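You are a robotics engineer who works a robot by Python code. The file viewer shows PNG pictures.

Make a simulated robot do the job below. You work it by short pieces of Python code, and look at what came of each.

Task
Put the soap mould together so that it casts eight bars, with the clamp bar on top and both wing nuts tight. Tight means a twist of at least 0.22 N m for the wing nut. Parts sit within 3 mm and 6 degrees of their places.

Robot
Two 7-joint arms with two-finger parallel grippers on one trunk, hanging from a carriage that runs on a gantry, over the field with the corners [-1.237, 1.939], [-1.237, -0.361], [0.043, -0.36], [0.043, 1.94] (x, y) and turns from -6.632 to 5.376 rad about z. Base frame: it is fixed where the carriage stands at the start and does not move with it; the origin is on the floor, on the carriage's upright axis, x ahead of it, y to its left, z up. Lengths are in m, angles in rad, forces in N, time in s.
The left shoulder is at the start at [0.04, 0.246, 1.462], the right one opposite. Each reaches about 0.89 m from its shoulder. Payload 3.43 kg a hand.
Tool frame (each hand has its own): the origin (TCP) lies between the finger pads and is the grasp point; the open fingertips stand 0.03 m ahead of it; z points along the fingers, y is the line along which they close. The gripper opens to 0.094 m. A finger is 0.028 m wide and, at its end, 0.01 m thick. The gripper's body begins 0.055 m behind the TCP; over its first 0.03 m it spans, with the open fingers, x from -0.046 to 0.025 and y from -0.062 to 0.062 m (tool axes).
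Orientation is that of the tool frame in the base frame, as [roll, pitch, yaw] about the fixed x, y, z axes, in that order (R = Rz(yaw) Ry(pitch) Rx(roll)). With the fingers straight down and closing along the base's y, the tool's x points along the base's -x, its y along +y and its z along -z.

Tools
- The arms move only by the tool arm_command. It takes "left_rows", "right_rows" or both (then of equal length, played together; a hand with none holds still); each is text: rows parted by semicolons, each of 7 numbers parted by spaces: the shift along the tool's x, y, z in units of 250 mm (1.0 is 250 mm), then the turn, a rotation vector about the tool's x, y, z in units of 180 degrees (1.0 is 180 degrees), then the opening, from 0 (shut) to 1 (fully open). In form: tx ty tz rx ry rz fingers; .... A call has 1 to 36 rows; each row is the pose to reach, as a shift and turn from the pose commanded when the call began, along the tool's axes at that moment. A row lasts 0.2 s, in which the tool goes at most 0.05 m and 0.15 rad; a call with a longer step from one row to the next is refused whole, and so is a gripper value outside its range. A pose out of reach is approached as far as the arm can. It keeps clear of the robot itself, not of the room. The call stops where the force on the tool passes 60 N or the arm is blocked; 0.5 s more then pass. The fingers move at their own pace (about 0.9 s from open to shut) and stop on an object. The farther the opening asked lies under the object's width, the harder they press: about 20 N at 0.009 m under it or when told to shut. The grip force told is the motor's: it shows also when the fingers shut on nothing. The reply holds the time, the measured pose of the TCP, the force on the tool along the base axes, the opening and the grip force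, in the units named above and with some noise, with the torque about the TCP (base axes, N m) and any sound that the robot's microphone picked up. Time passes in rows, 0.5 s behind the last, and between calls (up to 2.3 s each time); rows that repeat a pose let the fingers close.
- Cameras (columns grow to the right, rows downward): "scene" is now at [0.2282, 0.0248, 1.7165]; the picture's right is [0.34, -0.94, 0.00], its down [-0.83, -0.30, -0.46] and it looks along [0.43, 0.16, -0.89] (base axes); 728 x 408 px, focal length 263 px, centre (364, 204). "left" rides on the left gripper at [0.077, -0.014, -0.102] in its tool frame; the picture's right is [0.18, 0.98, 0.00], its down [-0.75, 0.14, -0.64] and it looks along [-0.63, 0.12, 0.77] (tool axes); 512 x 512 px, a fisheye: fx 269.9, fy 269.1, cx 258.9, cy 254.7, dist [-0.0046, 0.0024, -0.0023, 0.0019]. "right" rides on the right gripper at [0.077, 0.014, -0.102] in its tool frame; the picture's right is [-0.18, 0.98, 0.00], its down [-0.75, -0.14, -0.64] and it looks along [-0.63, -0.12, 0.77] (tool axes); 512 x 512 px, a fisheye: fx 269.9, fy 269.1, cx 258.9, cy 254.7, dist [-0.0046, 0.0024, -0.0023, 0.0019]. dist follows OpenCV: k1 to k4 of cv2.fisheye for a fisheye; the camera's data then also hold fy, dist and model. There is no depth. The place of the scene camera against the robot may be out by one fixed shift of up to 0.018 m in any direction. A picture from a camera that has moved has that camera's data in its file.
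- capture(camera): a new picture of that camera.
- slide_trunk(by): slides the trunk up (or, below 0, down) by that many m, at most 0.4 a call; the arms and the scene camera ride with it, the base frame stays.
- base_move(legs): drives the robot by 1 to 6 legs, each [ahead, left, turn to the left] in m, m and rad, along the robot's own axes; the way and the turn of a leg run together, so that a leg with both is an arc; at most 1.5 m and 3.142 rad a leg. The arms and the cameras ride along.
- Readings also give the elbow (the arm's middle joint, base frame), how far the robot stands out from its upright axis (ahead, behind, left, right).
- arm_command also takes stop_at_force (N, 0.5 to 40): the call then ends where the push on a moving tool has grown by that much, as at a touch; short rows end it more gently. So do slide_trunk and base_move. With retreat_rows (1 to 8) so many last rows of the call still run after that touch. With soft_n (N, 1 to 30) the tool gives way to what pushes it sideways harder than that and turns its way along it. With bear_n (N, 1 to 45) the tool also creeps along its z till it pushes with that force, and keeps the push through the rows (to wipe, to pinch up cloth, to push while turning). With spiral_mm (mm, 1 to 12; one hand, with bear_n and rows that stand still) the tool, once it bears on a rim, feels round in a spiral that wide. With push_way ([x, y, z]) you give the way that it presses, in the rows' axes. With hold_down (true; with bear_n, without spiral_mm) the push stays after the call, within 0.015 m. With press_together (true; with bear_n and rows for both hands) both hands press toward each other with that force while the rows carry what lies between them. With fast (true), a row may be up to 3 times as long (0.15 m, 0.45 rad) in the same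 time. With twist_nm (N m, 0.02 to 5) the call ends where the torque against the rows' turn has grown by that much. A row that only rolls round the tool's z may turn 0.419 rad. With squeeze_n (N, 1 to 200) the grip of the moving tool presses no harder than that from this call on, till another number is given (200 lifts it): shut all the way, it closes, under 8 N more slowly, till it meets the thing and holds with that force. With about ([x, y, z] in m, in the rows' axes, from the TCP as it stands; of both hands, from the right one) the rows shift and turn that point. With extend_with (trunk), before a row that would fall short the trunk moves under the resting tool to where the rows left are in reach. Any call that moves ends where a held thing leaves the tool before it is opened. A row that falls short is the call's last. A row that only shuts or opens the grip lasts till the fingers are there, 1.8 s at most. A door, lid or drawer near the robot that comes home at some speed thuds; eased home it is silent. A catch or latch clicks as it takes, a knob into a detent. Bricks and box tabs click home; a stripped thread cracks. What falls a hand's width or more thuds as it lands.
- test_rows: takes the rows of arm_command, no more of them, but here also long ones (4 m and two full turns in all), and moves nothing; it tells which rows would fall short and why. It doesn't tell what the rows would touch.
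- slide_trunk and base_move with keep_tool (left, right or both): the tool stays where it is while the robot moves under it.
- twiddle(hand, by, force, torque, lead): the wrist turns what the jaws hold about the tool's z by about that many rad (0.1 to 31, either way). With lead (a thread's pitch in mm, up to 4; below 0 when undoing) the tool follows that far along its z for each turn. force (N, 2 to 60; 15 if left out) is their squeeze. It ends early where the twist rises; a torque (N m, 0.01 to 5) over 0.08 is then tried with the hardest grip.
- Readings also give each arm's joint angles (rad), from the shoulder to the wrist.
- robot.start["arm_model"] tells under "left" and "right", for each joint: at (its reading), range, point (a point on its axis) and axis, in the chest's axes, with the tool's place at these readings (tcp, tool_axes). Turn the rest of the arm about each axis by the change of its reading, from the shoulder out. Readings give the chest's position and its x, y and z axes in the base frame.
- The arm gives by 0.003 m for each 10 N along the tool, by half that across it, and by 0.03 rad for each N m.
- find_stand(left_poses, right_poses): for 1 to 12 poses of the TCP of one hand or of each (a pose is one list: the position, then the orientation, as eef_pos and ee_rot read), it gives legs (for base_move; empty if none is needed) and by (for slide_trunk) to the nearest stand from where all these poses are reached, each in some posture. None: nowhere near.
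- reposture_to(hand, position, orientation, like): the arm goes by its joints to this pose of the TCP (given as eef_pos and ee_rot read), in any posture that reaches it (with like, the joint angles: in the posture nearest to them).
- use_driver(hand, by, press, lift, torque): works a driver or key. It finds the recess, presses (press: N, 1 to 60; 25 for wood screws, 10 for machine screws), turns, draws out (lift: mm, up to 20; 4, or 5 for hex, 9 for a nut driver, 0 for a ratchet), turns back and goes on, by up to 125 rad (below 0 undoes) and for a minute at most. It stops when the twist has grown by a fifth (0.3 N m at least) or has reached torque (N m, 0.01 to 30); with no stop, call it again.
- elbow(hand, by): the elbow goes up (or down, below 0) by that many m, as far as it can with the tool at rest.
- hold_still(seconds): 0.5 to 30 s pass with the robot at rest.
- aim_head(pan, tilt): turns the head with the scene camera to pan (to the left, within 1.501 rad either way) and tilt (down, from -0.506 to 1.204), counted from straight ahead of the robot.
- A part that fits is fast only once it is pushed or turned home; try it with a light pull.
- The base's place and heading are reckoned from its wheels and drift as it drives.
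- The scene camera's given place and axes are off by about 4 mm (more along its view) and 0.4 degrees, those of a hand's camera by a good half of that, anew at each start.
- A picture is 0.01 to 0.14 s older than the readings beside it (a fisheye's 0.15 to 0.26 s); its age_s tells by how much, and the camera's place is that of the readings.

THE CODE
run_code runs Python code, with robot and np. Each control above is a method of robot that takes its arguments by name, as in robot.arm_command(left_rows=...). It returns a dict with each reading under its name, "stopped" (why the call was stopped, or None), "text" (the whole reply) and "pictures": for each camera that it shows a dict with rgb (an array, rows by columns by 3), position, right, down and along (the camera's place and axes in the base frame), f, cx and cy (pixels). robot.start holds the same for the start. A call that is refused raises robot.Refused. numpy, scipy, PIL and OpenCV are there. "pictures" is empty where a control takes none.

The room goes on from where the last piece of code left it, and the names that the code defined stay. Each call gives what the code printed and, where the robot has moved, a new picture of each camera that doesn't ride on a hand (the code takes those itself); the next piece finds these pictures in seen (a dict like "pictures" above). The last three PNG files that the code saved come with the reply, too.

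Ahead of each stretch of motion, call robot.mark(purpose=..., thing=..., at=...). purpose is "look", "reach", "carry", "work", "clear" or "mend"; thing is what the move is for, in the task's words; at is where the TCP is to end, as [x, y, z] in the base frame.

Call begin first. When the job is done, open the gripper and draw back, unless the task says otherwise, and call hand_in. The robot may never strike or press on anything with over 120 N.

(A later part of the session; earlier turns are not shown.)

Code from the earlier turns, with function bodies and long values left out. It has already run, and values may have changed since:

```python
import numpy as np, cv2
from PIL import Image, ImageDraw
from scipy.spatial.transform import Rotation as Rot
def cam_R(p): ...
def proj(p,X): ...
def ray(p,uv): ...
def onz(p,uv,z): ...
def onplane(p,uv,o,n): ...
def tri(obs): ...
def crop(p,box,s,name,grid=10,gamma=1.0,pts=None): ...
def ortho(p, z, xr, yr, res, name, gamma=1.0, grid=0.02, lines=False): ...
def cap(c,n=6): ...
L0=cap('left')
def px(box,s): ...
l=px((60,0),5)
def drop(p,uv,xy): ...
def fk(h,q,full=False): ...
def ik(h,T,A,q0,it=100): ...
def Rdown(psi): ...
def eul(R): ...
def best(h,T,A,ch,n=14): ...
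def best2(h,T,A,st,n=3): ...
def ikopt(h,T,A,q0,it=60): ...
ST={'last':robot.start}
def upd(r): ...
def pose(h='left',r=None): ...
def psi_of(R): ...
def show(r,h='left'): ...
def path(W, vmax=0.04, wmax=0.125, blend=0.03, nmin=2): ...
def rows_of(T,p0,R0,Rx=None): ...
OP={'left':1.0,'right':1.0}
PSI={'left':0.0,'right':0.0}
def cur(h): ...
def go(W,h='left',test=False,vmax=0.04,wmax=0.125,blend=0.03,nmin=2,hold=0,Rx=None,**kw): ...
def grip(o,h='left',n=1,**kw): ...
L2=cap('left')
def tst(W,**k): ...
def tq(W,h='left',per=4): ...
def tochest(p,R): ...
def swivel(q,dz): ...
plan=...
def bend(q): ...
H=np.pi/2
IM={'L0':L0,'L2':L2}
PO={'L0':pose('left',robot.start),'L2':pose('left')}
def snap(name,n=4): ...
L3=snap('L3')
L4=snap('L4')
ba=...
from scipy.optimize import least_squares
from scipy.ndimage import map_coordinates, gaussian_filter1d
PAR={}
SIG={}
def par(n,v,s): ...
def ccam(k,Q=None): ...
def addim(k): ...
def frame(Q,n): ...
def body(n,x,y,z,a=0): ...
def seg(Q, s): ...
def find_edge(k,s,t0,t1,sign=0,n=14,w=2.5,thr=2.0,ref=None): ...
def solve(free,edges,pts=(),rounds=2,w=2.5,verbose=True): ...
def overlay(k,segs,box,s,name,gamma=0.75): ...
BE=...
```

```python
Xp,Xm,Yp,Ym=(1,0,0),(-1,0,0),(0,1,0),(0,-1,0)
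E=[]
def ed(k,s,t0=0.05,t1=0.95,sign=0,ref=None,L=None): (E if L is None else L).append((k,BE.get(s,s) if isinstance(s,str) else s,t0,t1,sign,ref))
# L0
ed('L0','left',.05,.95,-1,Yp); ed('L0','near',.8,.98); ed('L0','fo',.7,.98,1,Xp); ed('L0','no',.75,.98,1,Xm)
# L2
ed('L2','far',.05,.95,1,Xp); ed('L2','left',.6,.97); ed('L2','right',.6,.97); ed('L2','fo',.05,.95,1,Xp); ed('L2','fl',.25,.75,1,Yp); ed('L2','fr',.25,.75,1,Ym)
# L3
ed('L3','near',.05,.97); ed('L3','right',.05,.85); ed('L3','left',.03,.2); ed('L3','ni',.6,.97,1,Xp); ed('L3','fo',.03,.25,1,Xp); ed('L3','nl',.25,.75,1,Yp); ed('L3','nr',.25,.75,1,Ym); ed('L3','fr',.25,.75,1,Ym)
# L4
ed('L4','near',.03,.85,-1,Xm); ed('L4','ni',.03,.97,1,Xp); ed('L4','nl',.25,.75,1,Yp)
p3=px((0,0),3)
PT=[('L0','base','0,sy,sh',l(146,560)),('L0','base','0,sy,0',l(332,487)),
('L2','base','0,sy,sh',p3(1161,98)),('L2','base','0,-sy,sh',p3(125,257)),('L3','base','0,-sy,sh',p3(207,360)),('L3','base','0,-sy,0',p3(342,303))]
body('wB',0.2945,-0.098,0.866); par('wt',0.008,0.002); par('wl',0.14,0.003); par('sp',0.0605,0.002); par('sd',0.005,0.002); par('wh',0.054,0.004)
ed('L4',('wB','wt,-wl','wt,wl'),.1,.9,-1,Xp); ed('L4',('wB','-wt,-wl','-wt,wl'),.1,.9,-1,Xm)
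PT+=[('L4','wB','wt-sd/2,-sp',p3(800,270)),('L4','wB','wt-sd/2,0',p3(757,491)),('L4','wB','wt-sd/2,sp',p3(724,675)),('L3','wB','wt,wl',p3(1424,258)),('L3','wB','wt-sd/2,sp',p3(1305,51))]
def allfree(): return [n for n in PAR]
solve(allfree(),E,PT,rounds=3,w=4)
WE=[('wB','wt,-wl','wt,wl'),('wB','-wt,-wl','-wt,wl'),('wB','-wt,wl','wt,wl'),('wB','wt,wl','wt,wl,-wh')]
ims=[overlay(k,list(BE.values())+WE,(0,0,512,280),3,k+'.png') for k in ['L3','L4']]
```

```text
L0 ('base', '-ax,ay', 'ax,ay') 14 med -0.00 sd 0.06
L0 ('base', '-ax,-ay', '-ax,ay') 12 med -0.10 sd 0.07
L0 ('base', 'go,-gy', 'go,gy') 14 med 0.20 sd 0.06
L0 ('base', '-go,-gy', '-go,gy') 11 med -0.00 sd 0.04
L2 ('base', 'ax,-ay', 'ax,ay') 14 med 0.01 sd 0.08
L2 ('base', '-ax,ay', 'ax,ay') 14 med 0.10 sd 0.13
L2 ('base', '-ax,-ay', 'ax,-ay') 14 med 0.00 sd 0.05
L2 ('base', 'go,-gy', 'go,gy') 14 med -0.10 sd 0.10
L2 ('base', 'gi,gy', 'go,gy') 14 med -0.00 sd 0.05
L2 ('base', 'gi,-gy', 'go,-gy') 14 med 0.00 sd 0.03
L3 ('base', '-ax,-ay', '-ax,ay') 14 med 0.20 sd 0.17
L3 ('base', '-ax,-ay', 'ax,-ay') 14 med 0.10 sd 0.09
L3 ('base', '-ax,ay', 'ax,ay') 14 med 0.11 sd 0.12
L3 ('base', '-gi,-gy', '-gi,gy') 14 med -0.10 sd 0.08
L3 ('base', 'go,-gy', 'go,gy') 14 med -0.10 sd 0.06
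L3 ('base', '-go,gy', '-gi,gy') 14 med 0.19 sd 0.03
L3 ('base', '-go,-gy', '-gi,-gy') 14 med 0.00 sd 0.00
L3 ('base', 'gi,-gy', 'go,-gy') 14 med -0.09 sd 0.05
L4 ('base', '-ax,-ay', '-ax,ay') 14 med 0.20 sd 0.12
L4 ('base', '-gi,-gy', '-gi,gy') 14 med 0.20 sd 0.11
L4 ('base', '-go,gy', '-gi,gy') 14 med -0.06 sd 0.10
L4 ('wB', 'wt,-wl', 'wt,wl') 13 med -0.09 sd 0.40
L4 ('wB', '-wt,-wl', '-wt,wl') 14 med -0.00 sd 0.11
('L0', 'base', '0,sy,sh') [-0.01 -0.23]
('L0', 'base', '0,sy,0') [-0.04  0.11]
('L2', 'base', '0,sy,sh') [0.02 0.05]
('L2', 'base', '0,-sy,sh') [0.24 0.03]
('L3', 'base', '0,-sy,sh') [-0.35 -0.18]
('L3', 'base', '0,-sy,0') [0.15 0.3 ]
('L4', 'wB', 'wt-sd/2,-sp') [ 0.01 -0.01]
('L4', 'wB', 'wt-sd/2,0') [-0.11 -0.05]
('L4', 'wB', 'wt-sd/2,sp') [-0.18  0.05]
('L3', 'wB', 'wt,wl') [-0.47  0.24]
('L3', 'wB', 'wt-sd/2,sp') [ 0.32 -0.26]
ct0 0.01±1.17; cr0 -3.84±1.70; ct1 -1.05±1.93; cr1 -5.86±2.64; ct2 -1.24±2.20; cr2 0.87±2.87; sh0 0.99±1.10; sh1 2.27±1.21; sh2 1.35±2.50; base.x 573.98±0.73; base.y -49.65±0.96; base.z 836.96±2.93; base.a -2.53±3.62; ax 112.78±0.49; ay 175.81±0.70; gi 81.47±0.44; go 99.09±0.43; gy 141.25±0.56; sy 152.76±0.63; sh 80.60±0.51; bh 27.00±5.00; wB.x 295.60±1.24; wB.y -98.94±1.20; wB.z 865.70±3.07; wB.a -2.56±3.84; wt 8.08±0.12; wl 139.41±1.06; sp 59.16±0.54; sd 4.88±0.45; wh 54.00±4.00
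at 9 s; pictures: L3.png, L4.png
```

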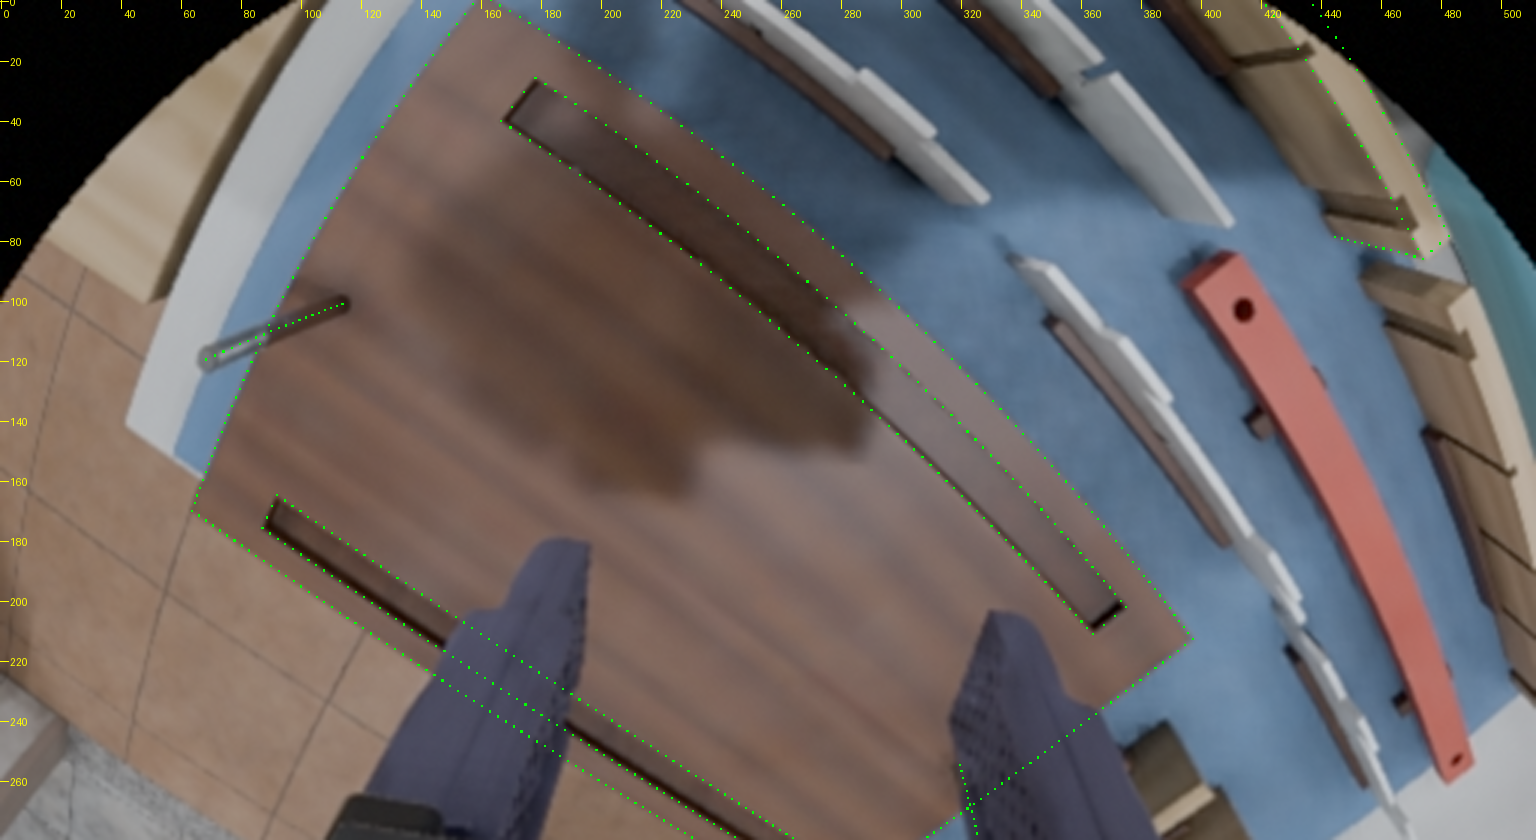

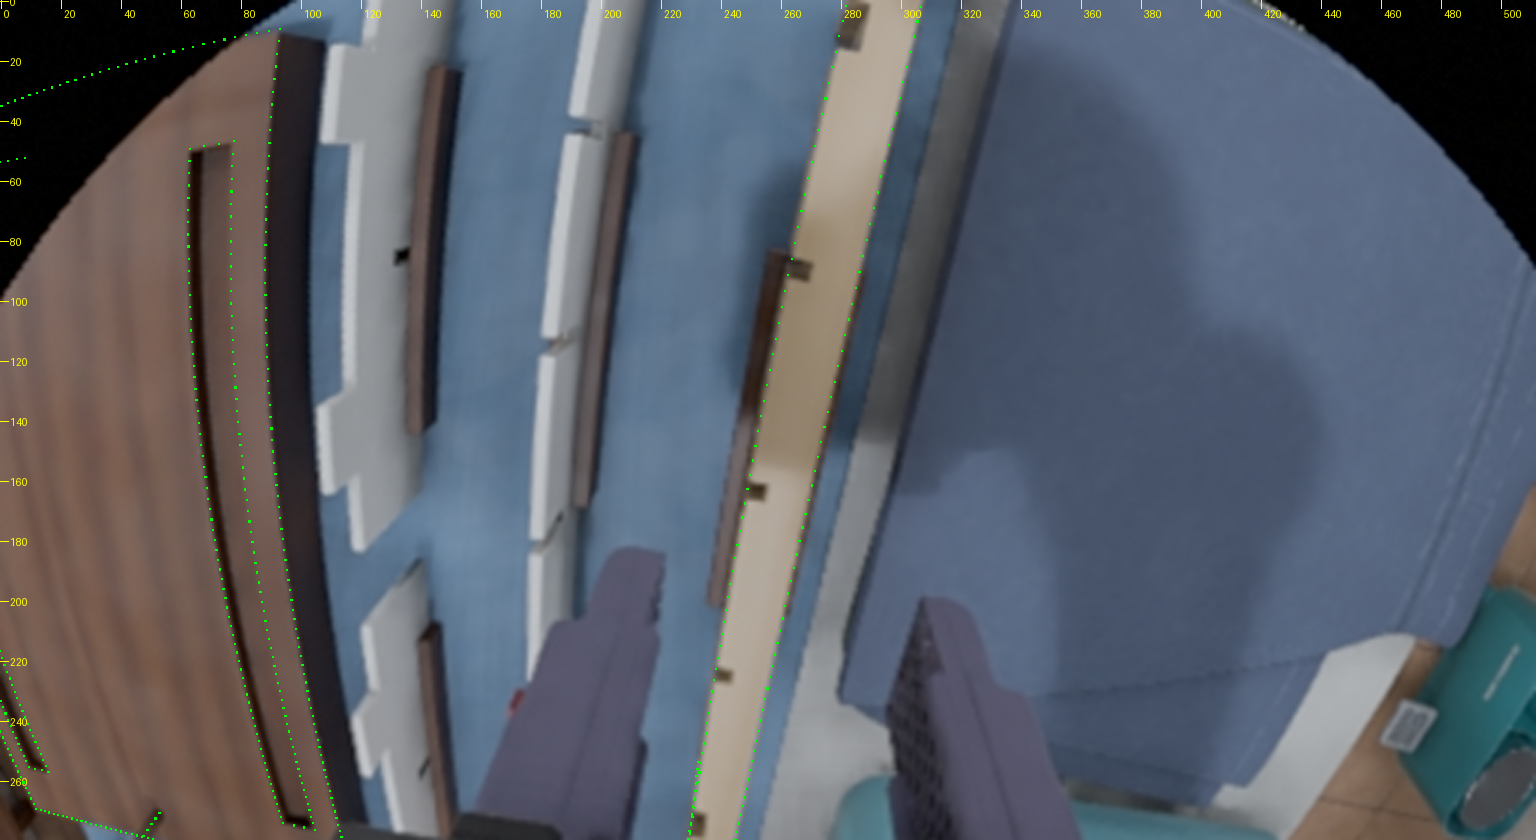

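```python
MR=np.array([[0.184,0.983,0],[-0.7536,0.141,-0.642],[-0.631,0.118,0.7666]]).T; u_,_,v_=np.linalg.svd(MR); MR=u_@v_
MT=np.array([0.0771,-0.0143,-0.1022])
def toolpose(c):
    R=cam_R(c); u,_,vt=np.linalg.svd(R); R=u@vt@MR.T
    return c['position']-R@MT,R
def tp(): return toolpose(robot.capture(camera='left')['pictures']['left'])
def cur(h):
    p,R=tp() if h=='left' else pose(h); a=psi_of(R); a+=2*np.pi*np.round((PSI[h]-a)/(2*np.pi)); return p,R,a
DIFF=[]
def show(r,h='left'):
    p,R=tp() if h=='left' else pose(h,r)
    DIFF.append(np.r_[R.T@(pose(h,r)[0]-p),Rot.from_matrix(R.T@pose(h,r)[1]).as_rotvec()])
    print('t',r.get('time'),'stop',r['stopped'],'| p',p,'psi %.2f'%np.degrees(psi_of(R)),'tilt',np.round(np.degrees(R[:2,2]),2),'F',r[h+'_ft_force'],'T',r[h+'_wrist_torque'],'w',r[h+'_grip_width'],'gf',r[h+'_grasp_force'],'q',np.round(r[h+'_joint angles'],2))
    ex=[x for x in r['text'].split('\n') if not any(x.startswith(k) for k in ('time','left_','right_','trunk','robot x','stands','chest','head','left joints','right joints'))]
    if ex: print('   ',ex)
def snap(name,n=4):
    IM[name]=cap('left',n); addim(name); return IM[name]
for k in IM: p,R=toolpose(IM[k]); print(k,p,np.degrees(psi_of(R)),np.degrees(R[:2,2]))
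robot.mark(purpose='reach',thing='long wall',at=[0.2956,-0.099,0.870])
go([(0.2956,-0.099,0.870,H+PAR['wB.a'],0.34)],vmax=0.03)
L5=snap('L5')
overlay('L5',WE,(100,0,420,300),4,'a.png')
```

```text
L0 [0.6051 0.2624 1.0374] -0.026743741396546734 [-0.0159  0.0468]
L2 [ 0.6889 -0.0047  1.038 ] -14.468765625707745 [0.0351 0.0304]
L3 [ 0.5201 -0.0504  0.9998] 31.523436348046125 [-0.2254 -0.0234]
L4 [ 0.2936 -0.0953  0.9635] 89.92338295691344 [ 0.2537 -0.1358]
t 10.7 stop None | p [ 0.2953 -0.1013  0.8709] psi 89.91 tilt [-0.28  0.19] F [0.9, 0.0, 0.5] T [0.0, 0.03, -0.01] w 0.0321 gf 0.1 q [-0.27  0.14 -0.75  1.76  0.65 -1.45  1.94]
at 11 s; pictures: scene, a.png
```

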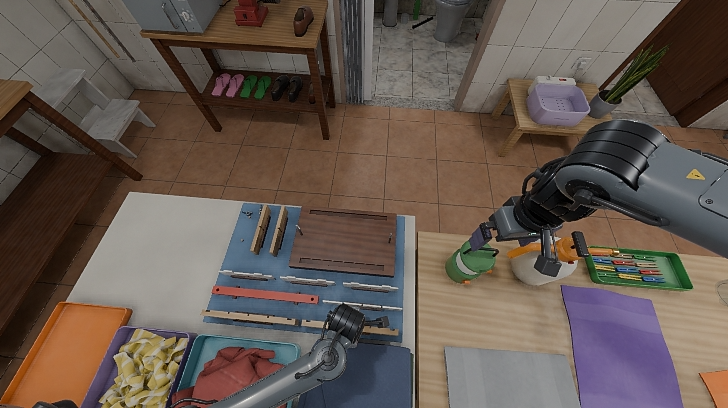

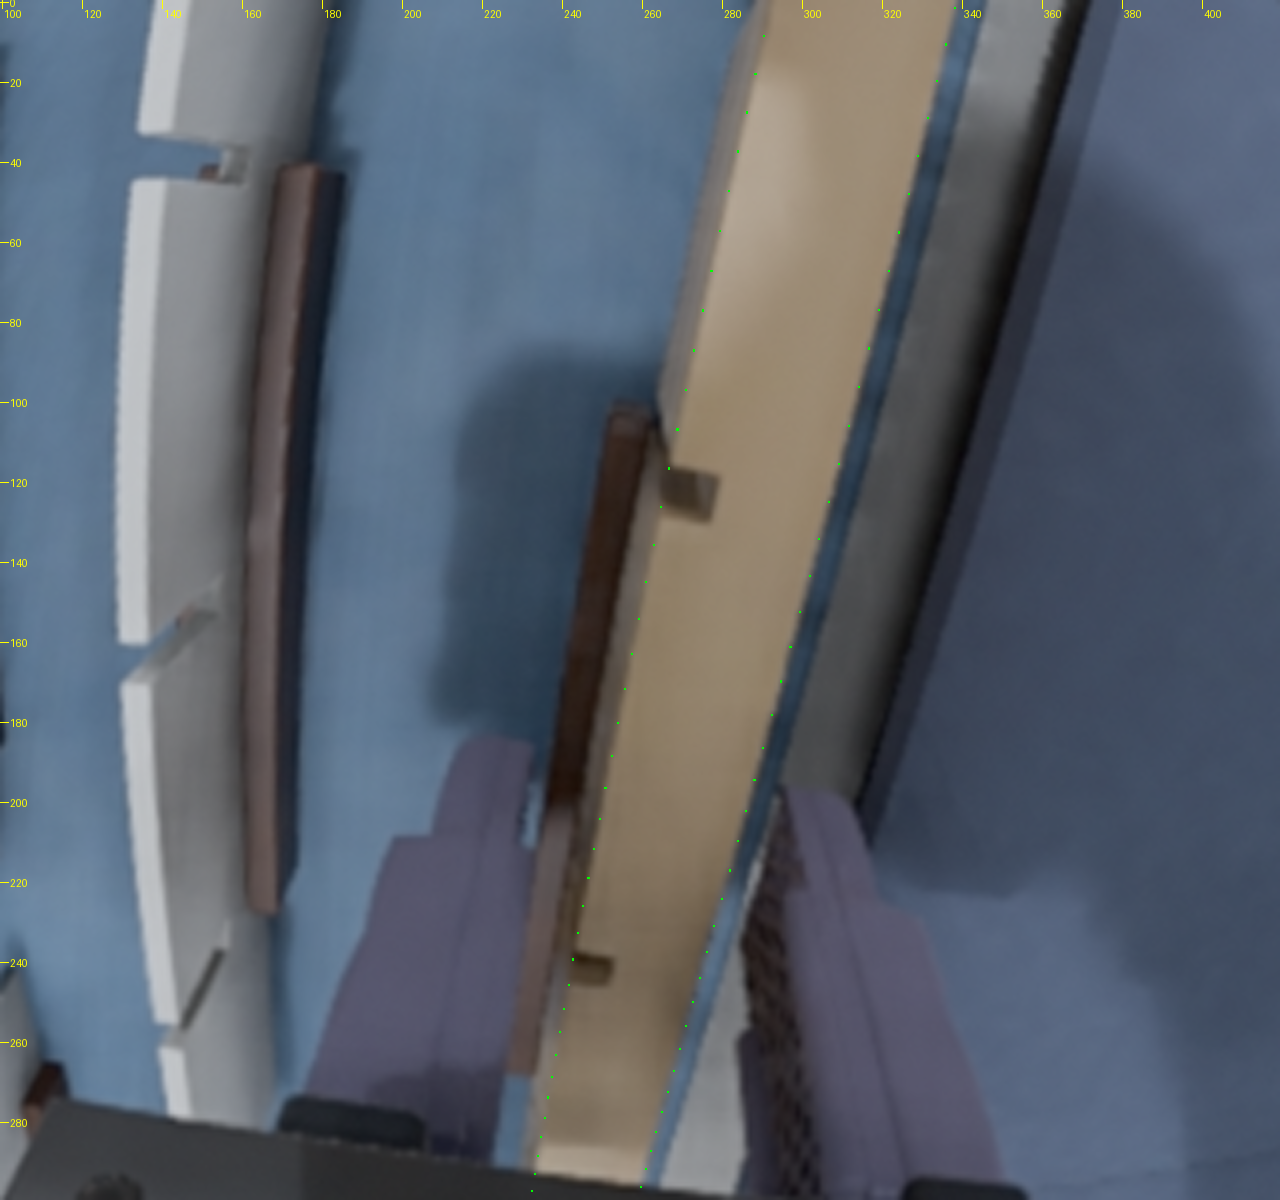

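```python
p5=px((100,0),4)
ed('L5',('wB','-wt,-wl','-wt,wl'),.16,.55,-1,Xm); ed('L5',('wB','wt,-wl','wt,wl'),.16,.55,-1,Xp)
PT+=[('L5','wB','wt-sd,-sp',p5(715,499)),('L5','wB','wt-sd,0',p5(612,972))]
solve(allfree(),E,PT,rounds=2,verbose=False)
robot.mark(purpose='reach',thing='long wall',at=[0.2956,-0.101,0.871])
grip(0.0)
L6=snap('L6')
overlay('L6',WE,(100,0,420,300),4,'a.png')
```

```text
ct0 -0.99±0.97; cr0 -3.46±1.67; ct1 -1.46±1.90; cr1 -5.17±2.54; ct2 -1.23±2.18; cr2 0.73±2.86; sh0 0.96±1.09; sh1 1.29±1.04; sh2 1.37±2.50; base.x 573.70±0.69; base.y -50.47±0.81; base.z 837.74±2.88; base.a -1.85±3.57; ax 112.33±0.40; ay 175.20±0.59; gi 81.14±0.38; go 98.69±0.35; gy 140.74±0.47; sy 152.23±0.53; sh 80.34±0.48; bh 27.00±5.00; wB.x 296.75±1.02; wB.y -99.83±1.05; wB.z 867.23±2.88; wB.a -2.19±3.71; wt 7.94±0.08; wl 138.58±0.86; sp 58.85±0.44; sd 4.87±0.14; wh 54.00±4.00
t 11.3 stop None | p [ 0.2953 -0.1015  0.8709] psi 89.92 tilt [-0.31  0.18] F [0.3, 0.6, 0.5] T [0.11, 0.02, -0.01] w 0.0198 gf 19.8 q [-0.27  0.14 -0.75  1.76  0.65 -1.45  1.94]
at 11 s; pictures: scene, a.png
```

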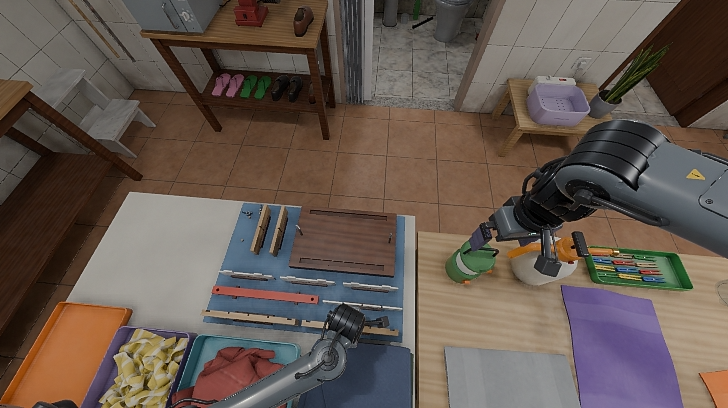

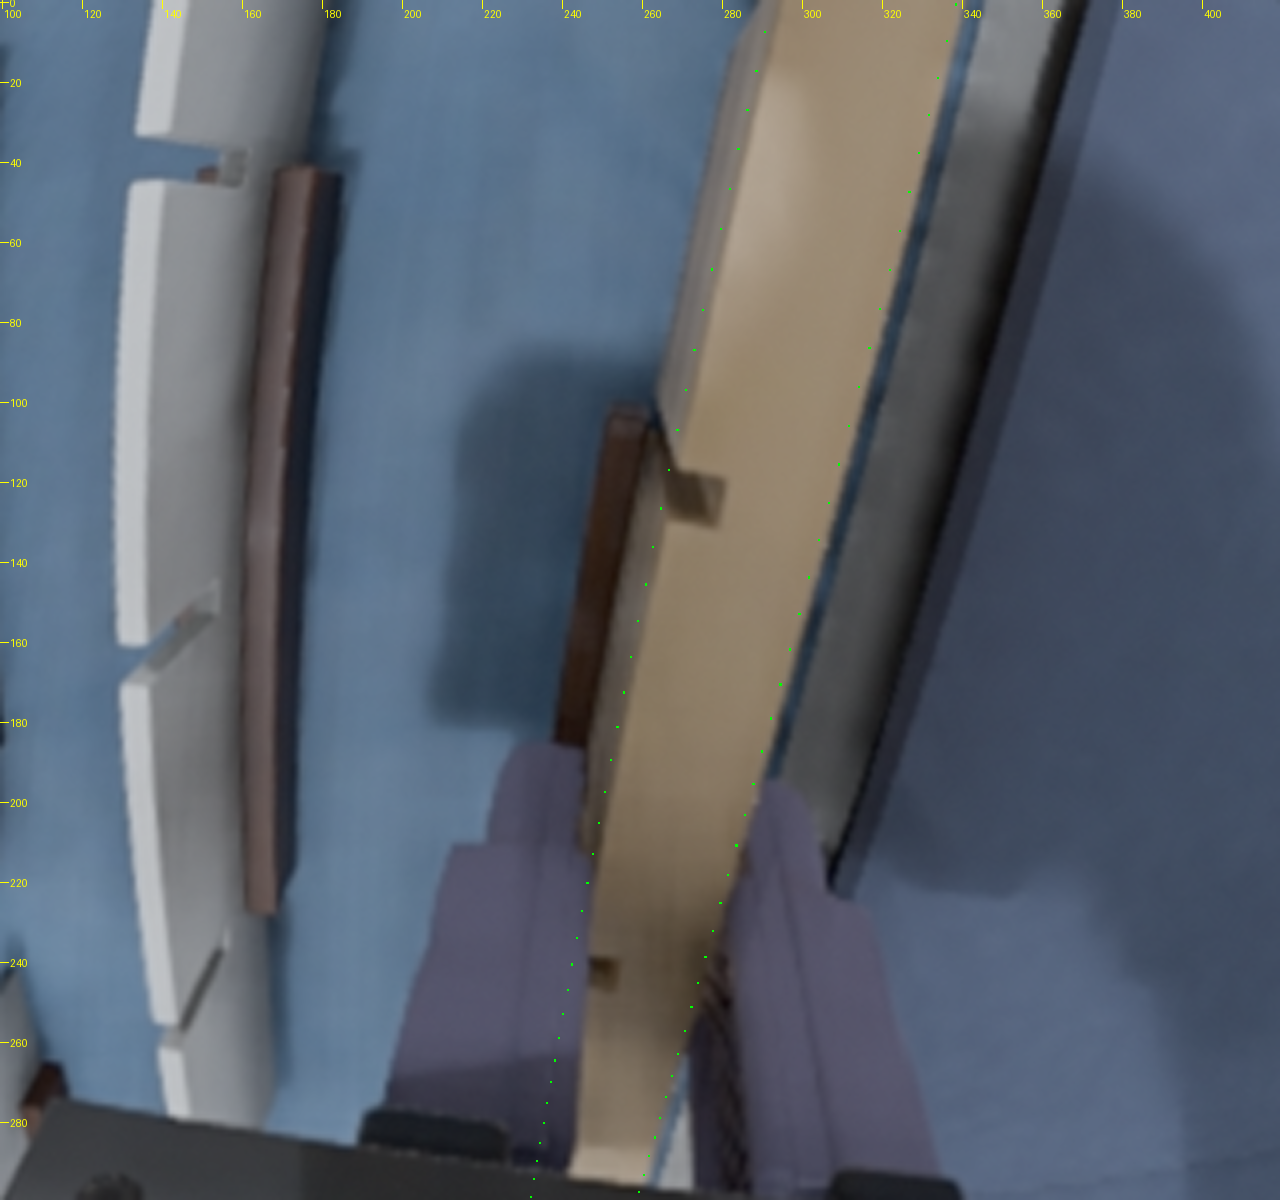

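```python
W=[(0.2953,-0.1015,0.925,H,0),(0.305,-0.098,0.948,H-0.15,0),(0.385,-0.07,0.952,-1.25,0),(0.46,-0.055,0.995,-H,0),(0.60,-0.05,0.997,-H,0)]
T=go(W,test=True,wmax=0.14,blend=0.02); print(T)
```

```text
29 rows: every row is in reach
[[ 0.2953 -0.1015  0.8842  1.5697  0.    ]
 [ 0.2959 -0.1013  0.9192  1.5607  0.    ]
 [ 0.3031 -0.0987  0.943   1.4474  0.    ]
 [ 0.3084 -0.0968  0.9482  1.3085  0.    ]
 [ 0.3125 -0.0954  0.9484  1.1695  0.    ]
 [ 0.3167 -0.0939  0.9486  1.0306  0.    ]
 [ 0.3209 -0.0925  0.9488  0.8916  0.    ]
 [ 0.325  -0.091   0.949   0.7527  0.    ]
 [ 0.3292 -0.0895  0.9492  0.6137  0.    ]
 [ 0.3333 -0.0881  0.9494  0.4747  0.    ]
 [ 0.3375 -0.0866  0.9496  0.3358  0.    ]
 [ 0.3417 -0.0852  0.9498  0.1968  0.    ]
 [ 0.3458 -0.0837  0.95    0.0579  0.    ]
 [ 0.35   -0.0823  0.9502 -0.0811  0.    ]
 [ 0.3541 -0.0808  0.9505 -0.22    0.    ]
 [ 0.3583 -0.0793  0.9507 -0.359   0.    ]
 [ 0.3625 -0.0779  0.9509 -0.4979  0.    ]
 [ 0.3666 -0.0764  0.9511 -0.6369  0.    ]
 [ 0.3708 -0.075   0.9513 -0.7758  0.    ]
 [ 0.375  -0.0735  0.9515 -0.9148  0.    ]
 [ 0.3791 -0.0721  0.9517 -1.0537  0.    ]
 [ 0.3834 -0.0706  0.952  -1.1927  0.    ]
 [ 0.4041 -0.0662  0.9629 -1.3317  0.    ]
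 [ 0.4366 -0.0597  0.9816 -1.4706  0.    ]
 [ 0.4712 -0.0547  0.9948 -1.5678  0.    ]
 [ 0.5107 -0.0532  0.9957 -1.5708  0.    ]
 [ 0.5504 -0.0518  0.9963 -1.5708  0.    ]
 [ 0.5868 -0.0505  0.9968 -1.5708  0.    ]
 [ 0.6    -0.05    0.997  -1.5708  0.    ]]
at 11 s; pictures: scene
```

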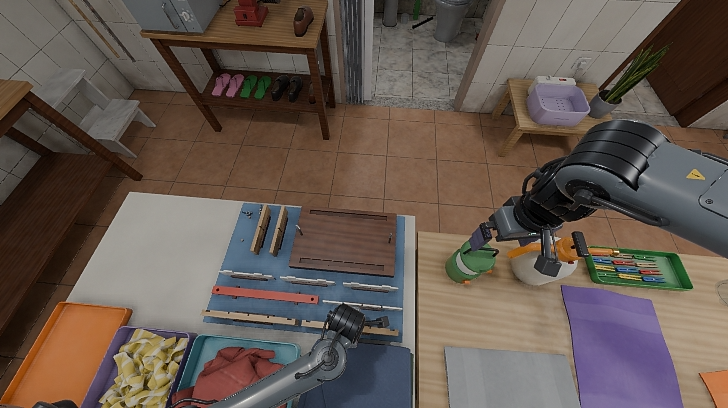

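```python
def path(W,vmax=0.04,wmax=0.125,blend=0.03,nmin=2):
    V=np.array([w[5] if len(w)>5 else vmax for w in W[1:]]); W=np.array([w[:5] for w in W],float)
    seg=np.maximum(np.linalg.norm(np.diff(W[:,:3],axis=0),axis=1)/V,np.abs(np.diff(W[:,3]))/wmax)+1e-6
    s=np.r_[0,np.cumsum(seg)]; N=900; u=np.linspace(0,s[-1],N)
    D=np.stack([np.interp(u,s,W[:,k]) for k in range(5)],1)
    if len(W)>2 and blend>0:
        k=int(min(blend/vmax,seg[0],seg[-1])/s[-1]*N)
        if k>0:
            E_=np.vstack([2*D[0]-D[k:0:-1],D,2*D[-1]-D[-2:-k-2:-1]]); ker=np.ones(2*k+1)/(2*k+1)
            D=np.stack([np.convolve(E_[:,j],ker,'valid') for j in range(5)],1)
    n=max(nmin,int(np.ceil(s[-1]+1.5))); ra=min(1.5,n/2); t=np.arange(1,n+1.)
    f=np.where(t<ra,t**2/(2*ra),np.where(t>n-ra,(n-ra)-(n-t)**2/(2*ra),t-ra/2))/(n-ra)
    return np.stack([np.interp(f*s[-1],u,D[:,j]) for j in range(5)],1)
robot.mark(purpose='carry',thing='long wall',at=[0.6636,-0.0505,0.892])
go([(0.2953,-0.1015,0.897,H,0,0.012)]+W,wmax=0.14,blend=0.02)
L7=snap('L7')
overlay('L7',list(BE.values()),(0,0,512,300),3,'a.png')
```

```text
t 18.0 stop None | p [ 0.5997 -0.0498  0.9976] psi -90.00 tilt [ 0.32 -0.03] F [0.2, -0.4, -1.0] T [0.0, 0.01, -0.02] w 0.0198 gf 19.8 q [ 0.32 -0.08  0.06  1.43 -0.51 -1.77 -0.85]
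at 18 s; pictures: scene, a.png
```

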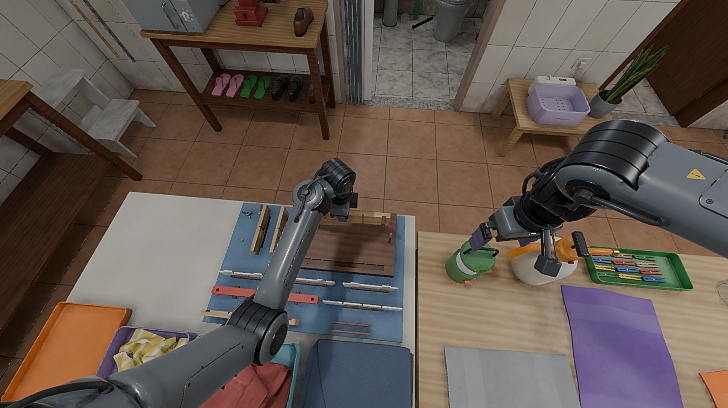

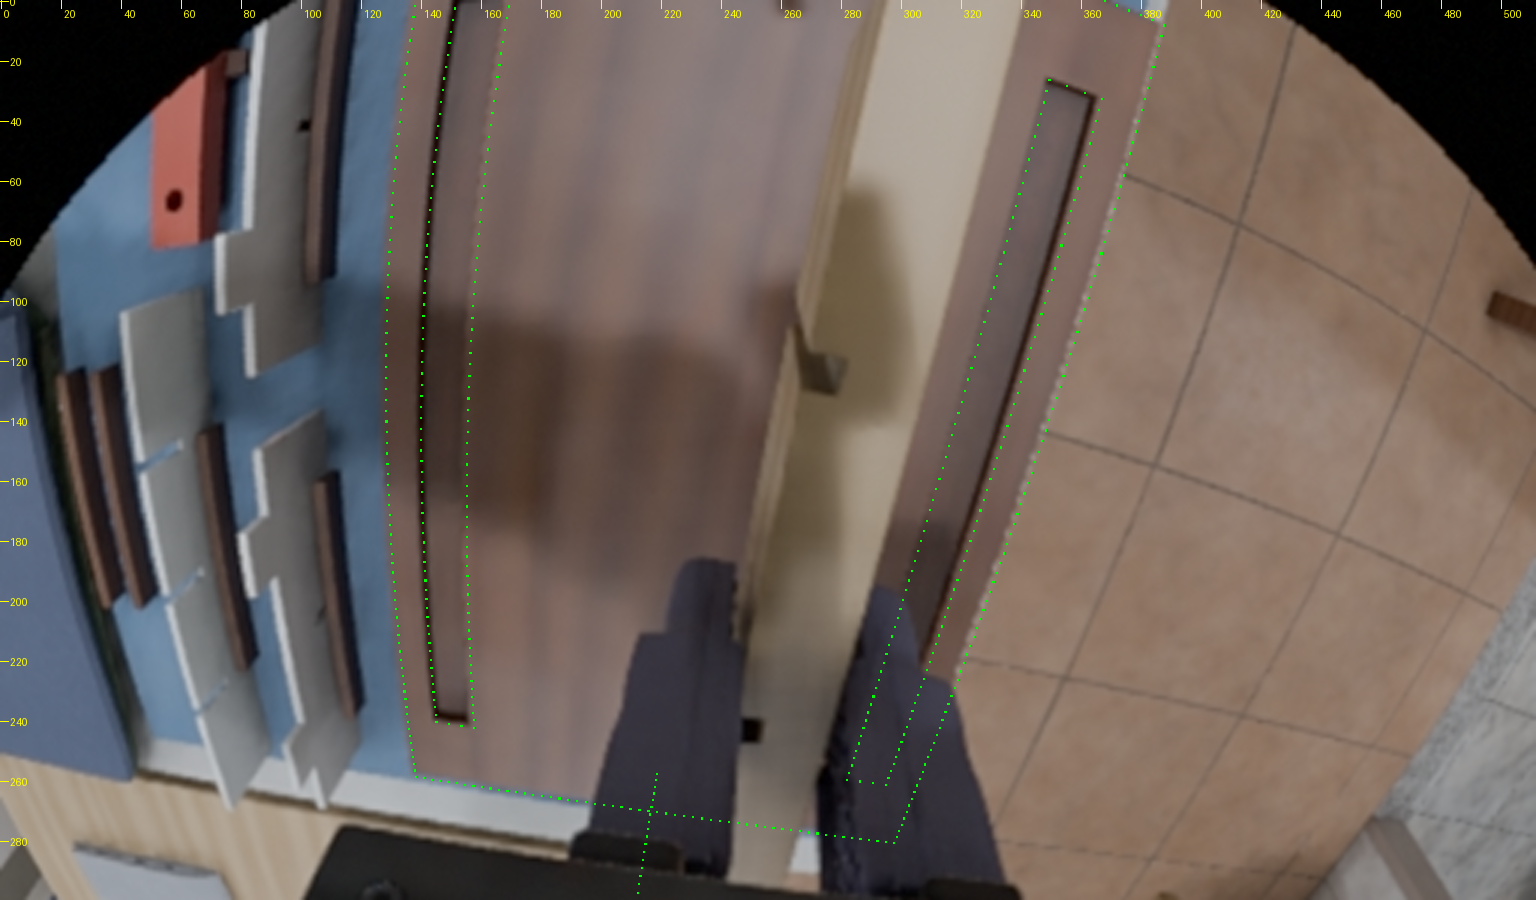

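```python
ed('L7','no',.05,.85,1,Xm); ed('L7','fo',.35,.95,1,Xp); ed('L7','nr',.25,.75,1,Ym); ed('L7','near',.05,.85); ed('L7','right',.03,.3); ed('L7','fl',.25,.75,1,Yp)
solve(allfree(),E,PT,rounds=2,verbose=False)
def frame(Q,n):
    if n+'.rx' in Q:
        R=Rot.from_euler('xyz',[Q[n+'.rx'],Q[n+'.ry'],Q[n+'.a']]).as_matrix(); o=np.array([Q[n+'.x'],Q[n+'.y'],Q[n+'.z']])
        return lambda x,y,z=0:o+R@np.array([x,y,z])
    c,s=np.cos(Q[n+'.a']),np.sin(Q[n+'.a'])
    return lambda x,y,z=0:np.array([Q[n+'.x']+c*x-s*y,Q[n+'.y']+s*x+c*y,Q[n+'.z']+z])
def bodyT(n):
    return np.array([PAR[n+'.x'],PAR[n+'.y'],PAR[n+'.z']]),Rot.from_euler('xyz',[PAR.get(n+'.rx',0),PAR.get(n+'.ry',0),PAR[n+'.a']]).as_matrix()
def inhand(n,k):
    p,R=toolpose(IM[k]); o,B=bodyT(n); return R.T@(o-p),R.T@B
def setheld(n,k,ih,st=0.001,sr=0.01):
    p,R=toolpose(IM[k]); o=p+R@ih[0]; e=Rot.from_matrix(R@ih[1]).as_euler('xyz')
    for a,v in zip(('x','y','z'),o): par(n+'.'+a,v,st)
    for a,v in zip(('rx','ry','a'),e): par(n+'.'+a,v,sr)
    return [n+'.'+a for a in ('x','y','z','rx','ry','a')]
ih0=inhand('wB','L6'); print(ih0[0],np.degrees(Rot.from_matrix(ih0[1]).as_euler('xyz')))
fr=setheld('h','L7',ih0)
HE=[('h','wt,-wl','wt,wl'),('h','-wt,-wl','-wt,wl'),('h','wt,-wl,-wh','wt,wl,-wh'),('h','wt-sd,-sp-0.002','wt-sd,-sp+0.002'),('h','wt-sd,-0.002','wt-sd,0.002'),('h','wt,-sp,0','wt,-sp,-wh')]
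overlay('L7',HE,(220,0,350,260),6,'a.png',gamma=0.6)
crop(IM['L6'],(200,160,330,300),8,'b.png',gamma=0.55)
crop(IM['L4'],(180,160,330,300),8,'c.png',gamma=0.55)
```

```text
ct0 0.14±0.54; cr0 -4.13±1.45; ct1 -1.67±1.81; cr1 -4.18±1.91; ct2 -1.58±2.14; cr2 -0.92±1.87; sh0 0.23±0.80; sh1 1.79±0.73; sh2 1.37±2.48; base.x 573.25±0.31; base.y -49.60±0.31; base.z 837.26±2.80; base.a -0.27±2.35; ax 112.71±0.25; ay 175.59±0.37; gi 81.45±0.29; go 98.91±0.22; gy 141.04±0.29; sy 152.60±0.37; sh 80.42±0.42; bh 27.00±5.00; wB.x 295.48±0.48; wB.y -99.83±0.58; wB.z 866.54±2.82; wB.a -0.21±2.50; wt 7.99±0.07; wl 139.20±0.66; sp 59.22±0.32; sd 4.89±0.14; wh 54.00±4.00
[-0.0016 -0.0002  0.0044] [179.8201   0.3107 -90.0731]
at 18 s; pictures: a.png, b.png, c.png
```

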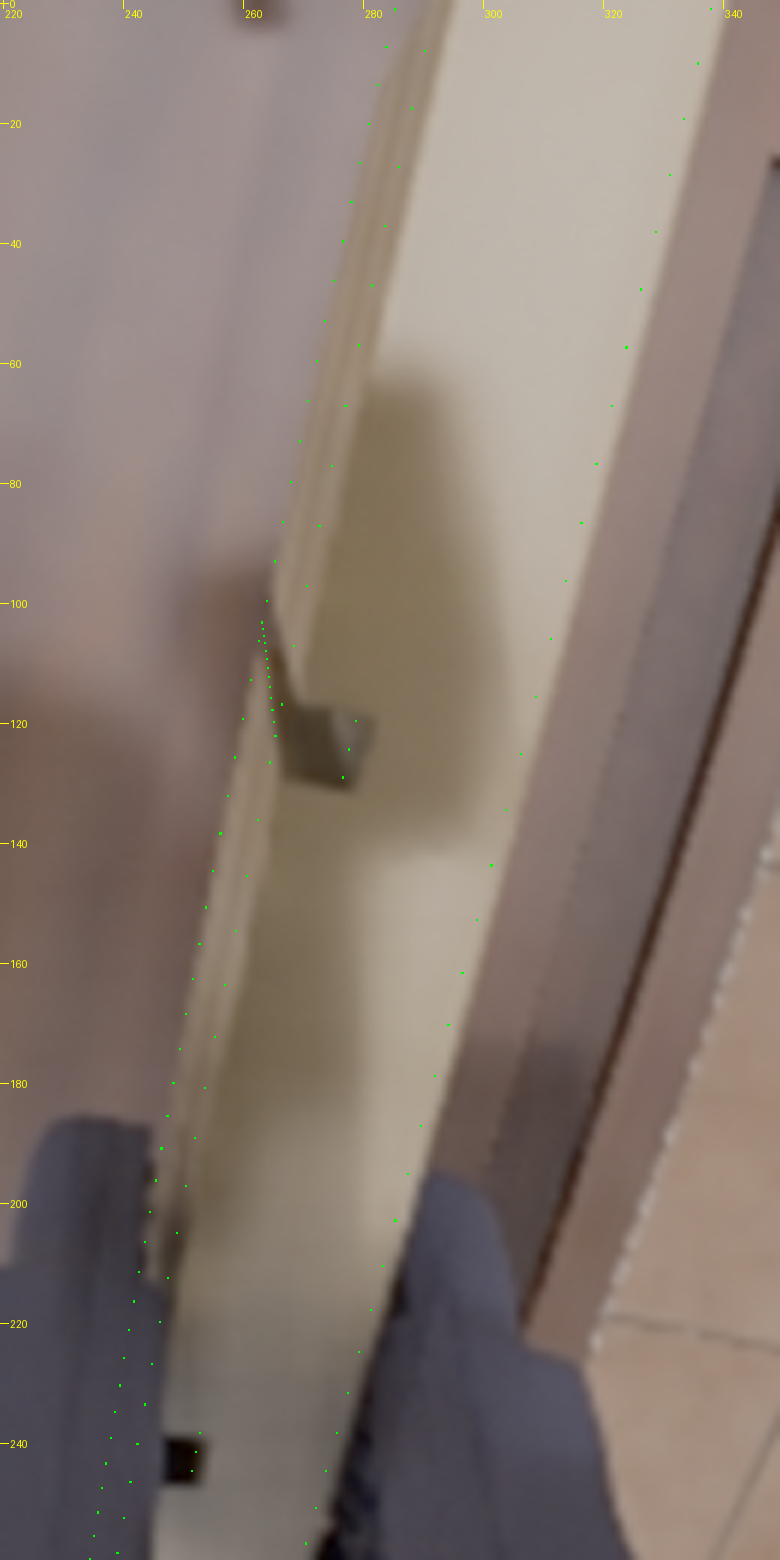

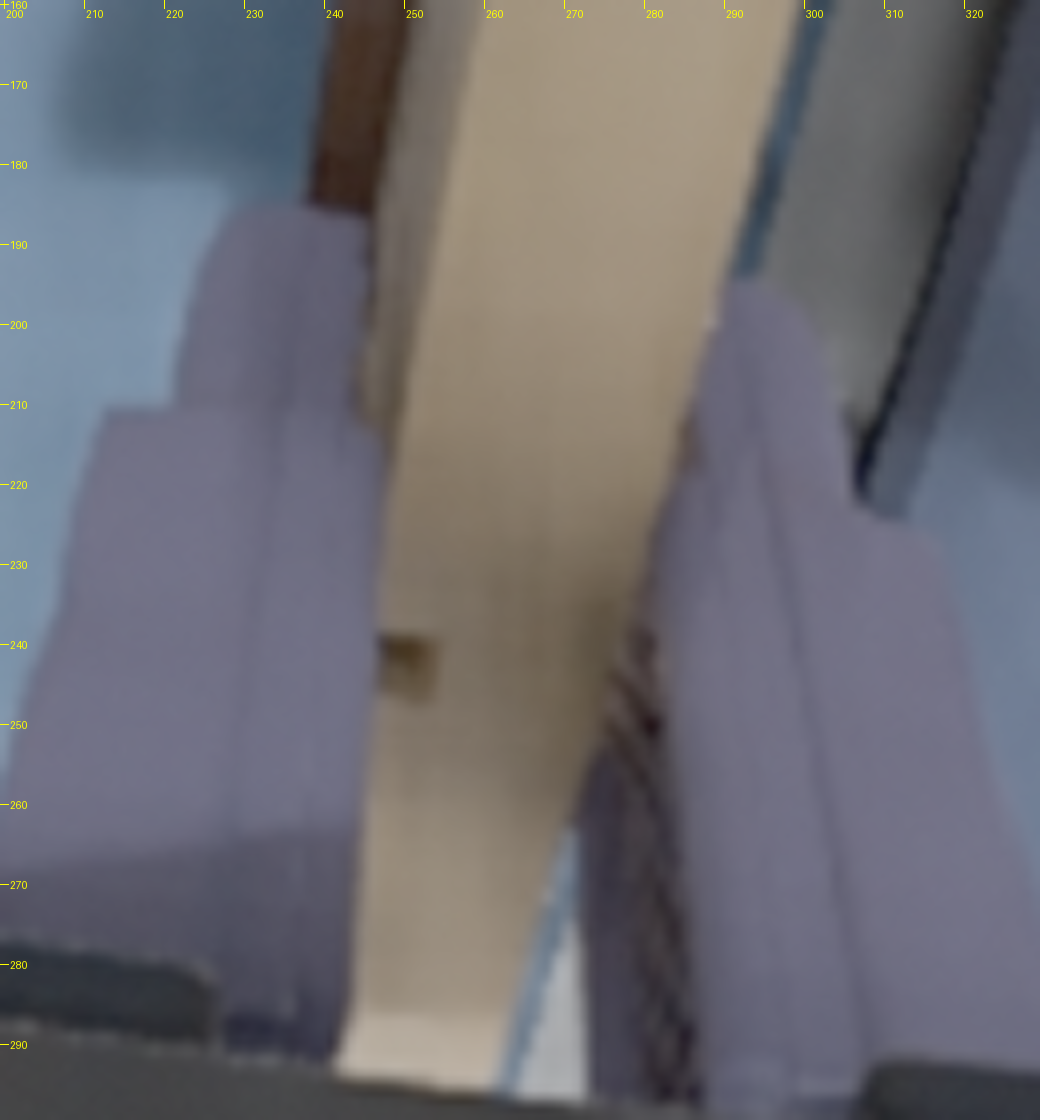

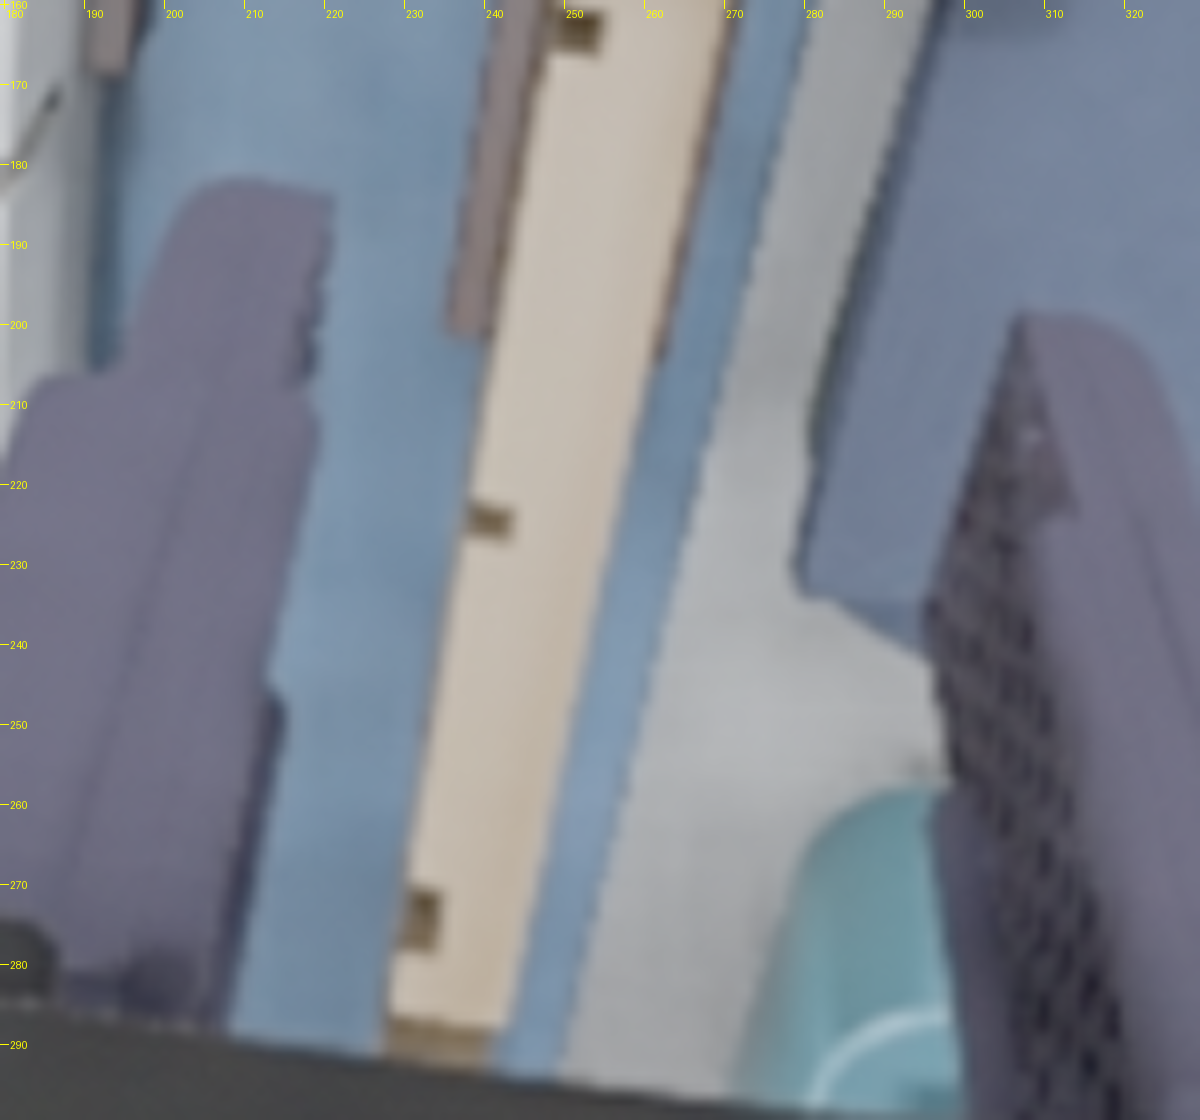

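```python
p7=px((220,0),6)
Eh=[]
ed('L7',HE[0],.16,.25,1,Xp,Eh); ed('L7',HE[1],.16,.42,-1,Xp,Eh); ed('L7',HE[2],.1,.25,0,None,Eh); ed('L7',HE[2],.32,.4,0,None,Eh)
Ph=[('L7','h','wt-sd,-sp',p7(365,753)),('L7','h','wt-sd,0',p7(206,1462))]
solve(fr,Eh,Ph,rounds=3,w=3.5)
ih=inhand('h','L7'); print(ih[0],np.degrees(Rot.from_matrix(ih[1]).as_euler('xyz')))
overlay('L7',HE,(220,0,350,260),5,'a.png',gamma=0.6)
def target(ih,o,a):
    B=Rot.from_euler('z',a).as_matrix(); R=B@ih[1].T; return o-R@ih[0],R
gc=(PAR['gi']+PAR['go'])/2
pt,Rt=target(ih,frame(PAR,'base')(gc,0,PAR['wh']),np.pi+PAR['base.a'])
print('touch pose',pt,np.degrees(psi_of(Rt)),np.degrees(Rt[:2,2]))
```

```text
L7 ('h', 'wt,-wl', 'wt,wl') 6 med -0.10 sd 0.09
L7 ('h', '-wt,-wl', '-wt,wl') 14 med 0.17 sd 0.08
L7 ('h', 'wt,-wl,-wh', 'wt,wl,-wh') 14 med -0.10 sd 0.20
L7 ('h', 'wt,-wl,-wh', 'wt,wl,-wh') 14 med 0.10 sd 0.09
('L7', 'h', 'wt-sd,-sp') [-0.19  0.18]
('L7', 'h', 'wt-sd,0') [ 0.02 -0.34]
h.x 600.36±0.14; h.y -51.50±0.20; h.z 993.90±0.39; h.rx 9.53±6.86; h.ry -15.32±1.83; h.a -3141.88±1.54
[-0.0017  0.0007  0.0037] [-179.4885    1.1958  -89.9798]
touch pose [ 0.6627 -0.0479  0.895 ] -89.99533457363545 [1.1959 0.511 ]
at 18 s; pictures: a.png
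```

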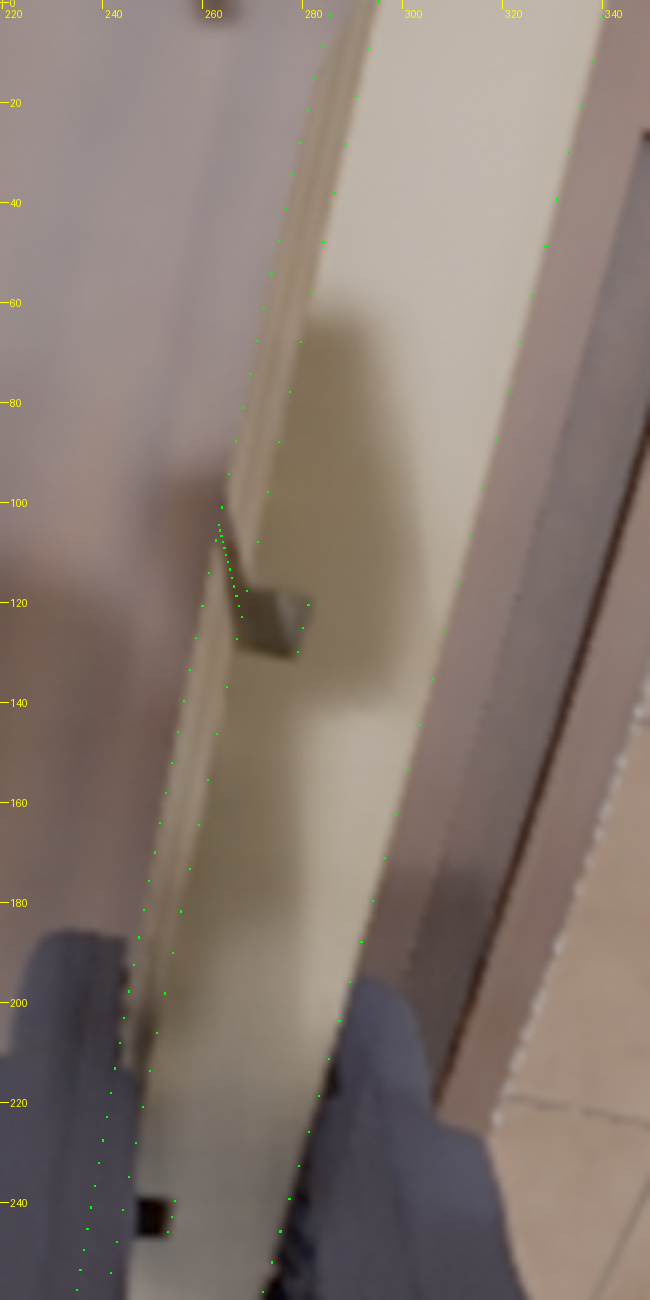

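```python
def tiltR(psi,tx,ty):
    # tool z has base components (tx,ty) (degrees)
    return Rot.from_rotvec(np.radians([ty,-tx,0])).as_matrix()@Rdown(psi)
def put(key,X,psi,tx=0,ty=0,via=(),o=None,v=None,**kw):
    R=tiltR(psi,tx,ty); p=np.array(X)-R@key
    w=list(p)+[psi,OP['left'] if o is None else o]+([v] if v else [])
    r=go(list(via)+[w],Rx=Rdown(psi).T@R,**kw)
    if not kw.get('test'):
        p1,R1_=tp(); print('   key at',p1+R1_@key,'err mm',np.round((p1+R1_@key-X)*1e3,2),'dpsi %.2f'%np.degrees((psi_of(R1_)-psi+np.pi)%(2*np.pi)-np.pi))
    return r
key=ih[0]+ih[1]@np.array([0,0,-PAR['wh']]); key[0]=(key[0]+(ih0[0]+ih0[1]@np.array([0,0,-PAR['wh']]))[0])/2; print(key)
G=frame(PAR,'base')(gc,0,0); print(G)
robot.mark(purpose='carry',thing='long wall',at=[0.663,-0.048,0.890])
put(key,G+[0,0,0.010],-H+PAR['base.a'],0.6,0.25,via=[(0.655,-0.048,0.985,-H,0),(0.663,-0.048,0.935,-H,0)],v=0.015)
L8=snap('L8'); setheld('h','L8',ih)
overlay('L8',list(BE.values())+HE,(130,0,420,300),4,'a.png',gamma=0.6)
```

```text
[-0.0018 -0.0005  0.0577]
[ 0.6634 -0.0496  0.8373]
t 19.8 stop None | p [ 0.6637 -0.0479  0.9059] psi -89.93 tilt [ 0.76 -0.07] F [-0.4, -0.2, -1.9] T [0.0, -0.03, -0.01] w 0.0198 gf 19.8 q [ 0.57  0.04 -0.09  0.82 -0.4  -1.36 -0.87]
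   key at [ 0.664  -0.0498  0.8482] err mm [ 0.54 -0.2   0.92] dpsi 0.09
at 20 s; pictures: scene, a.png
```

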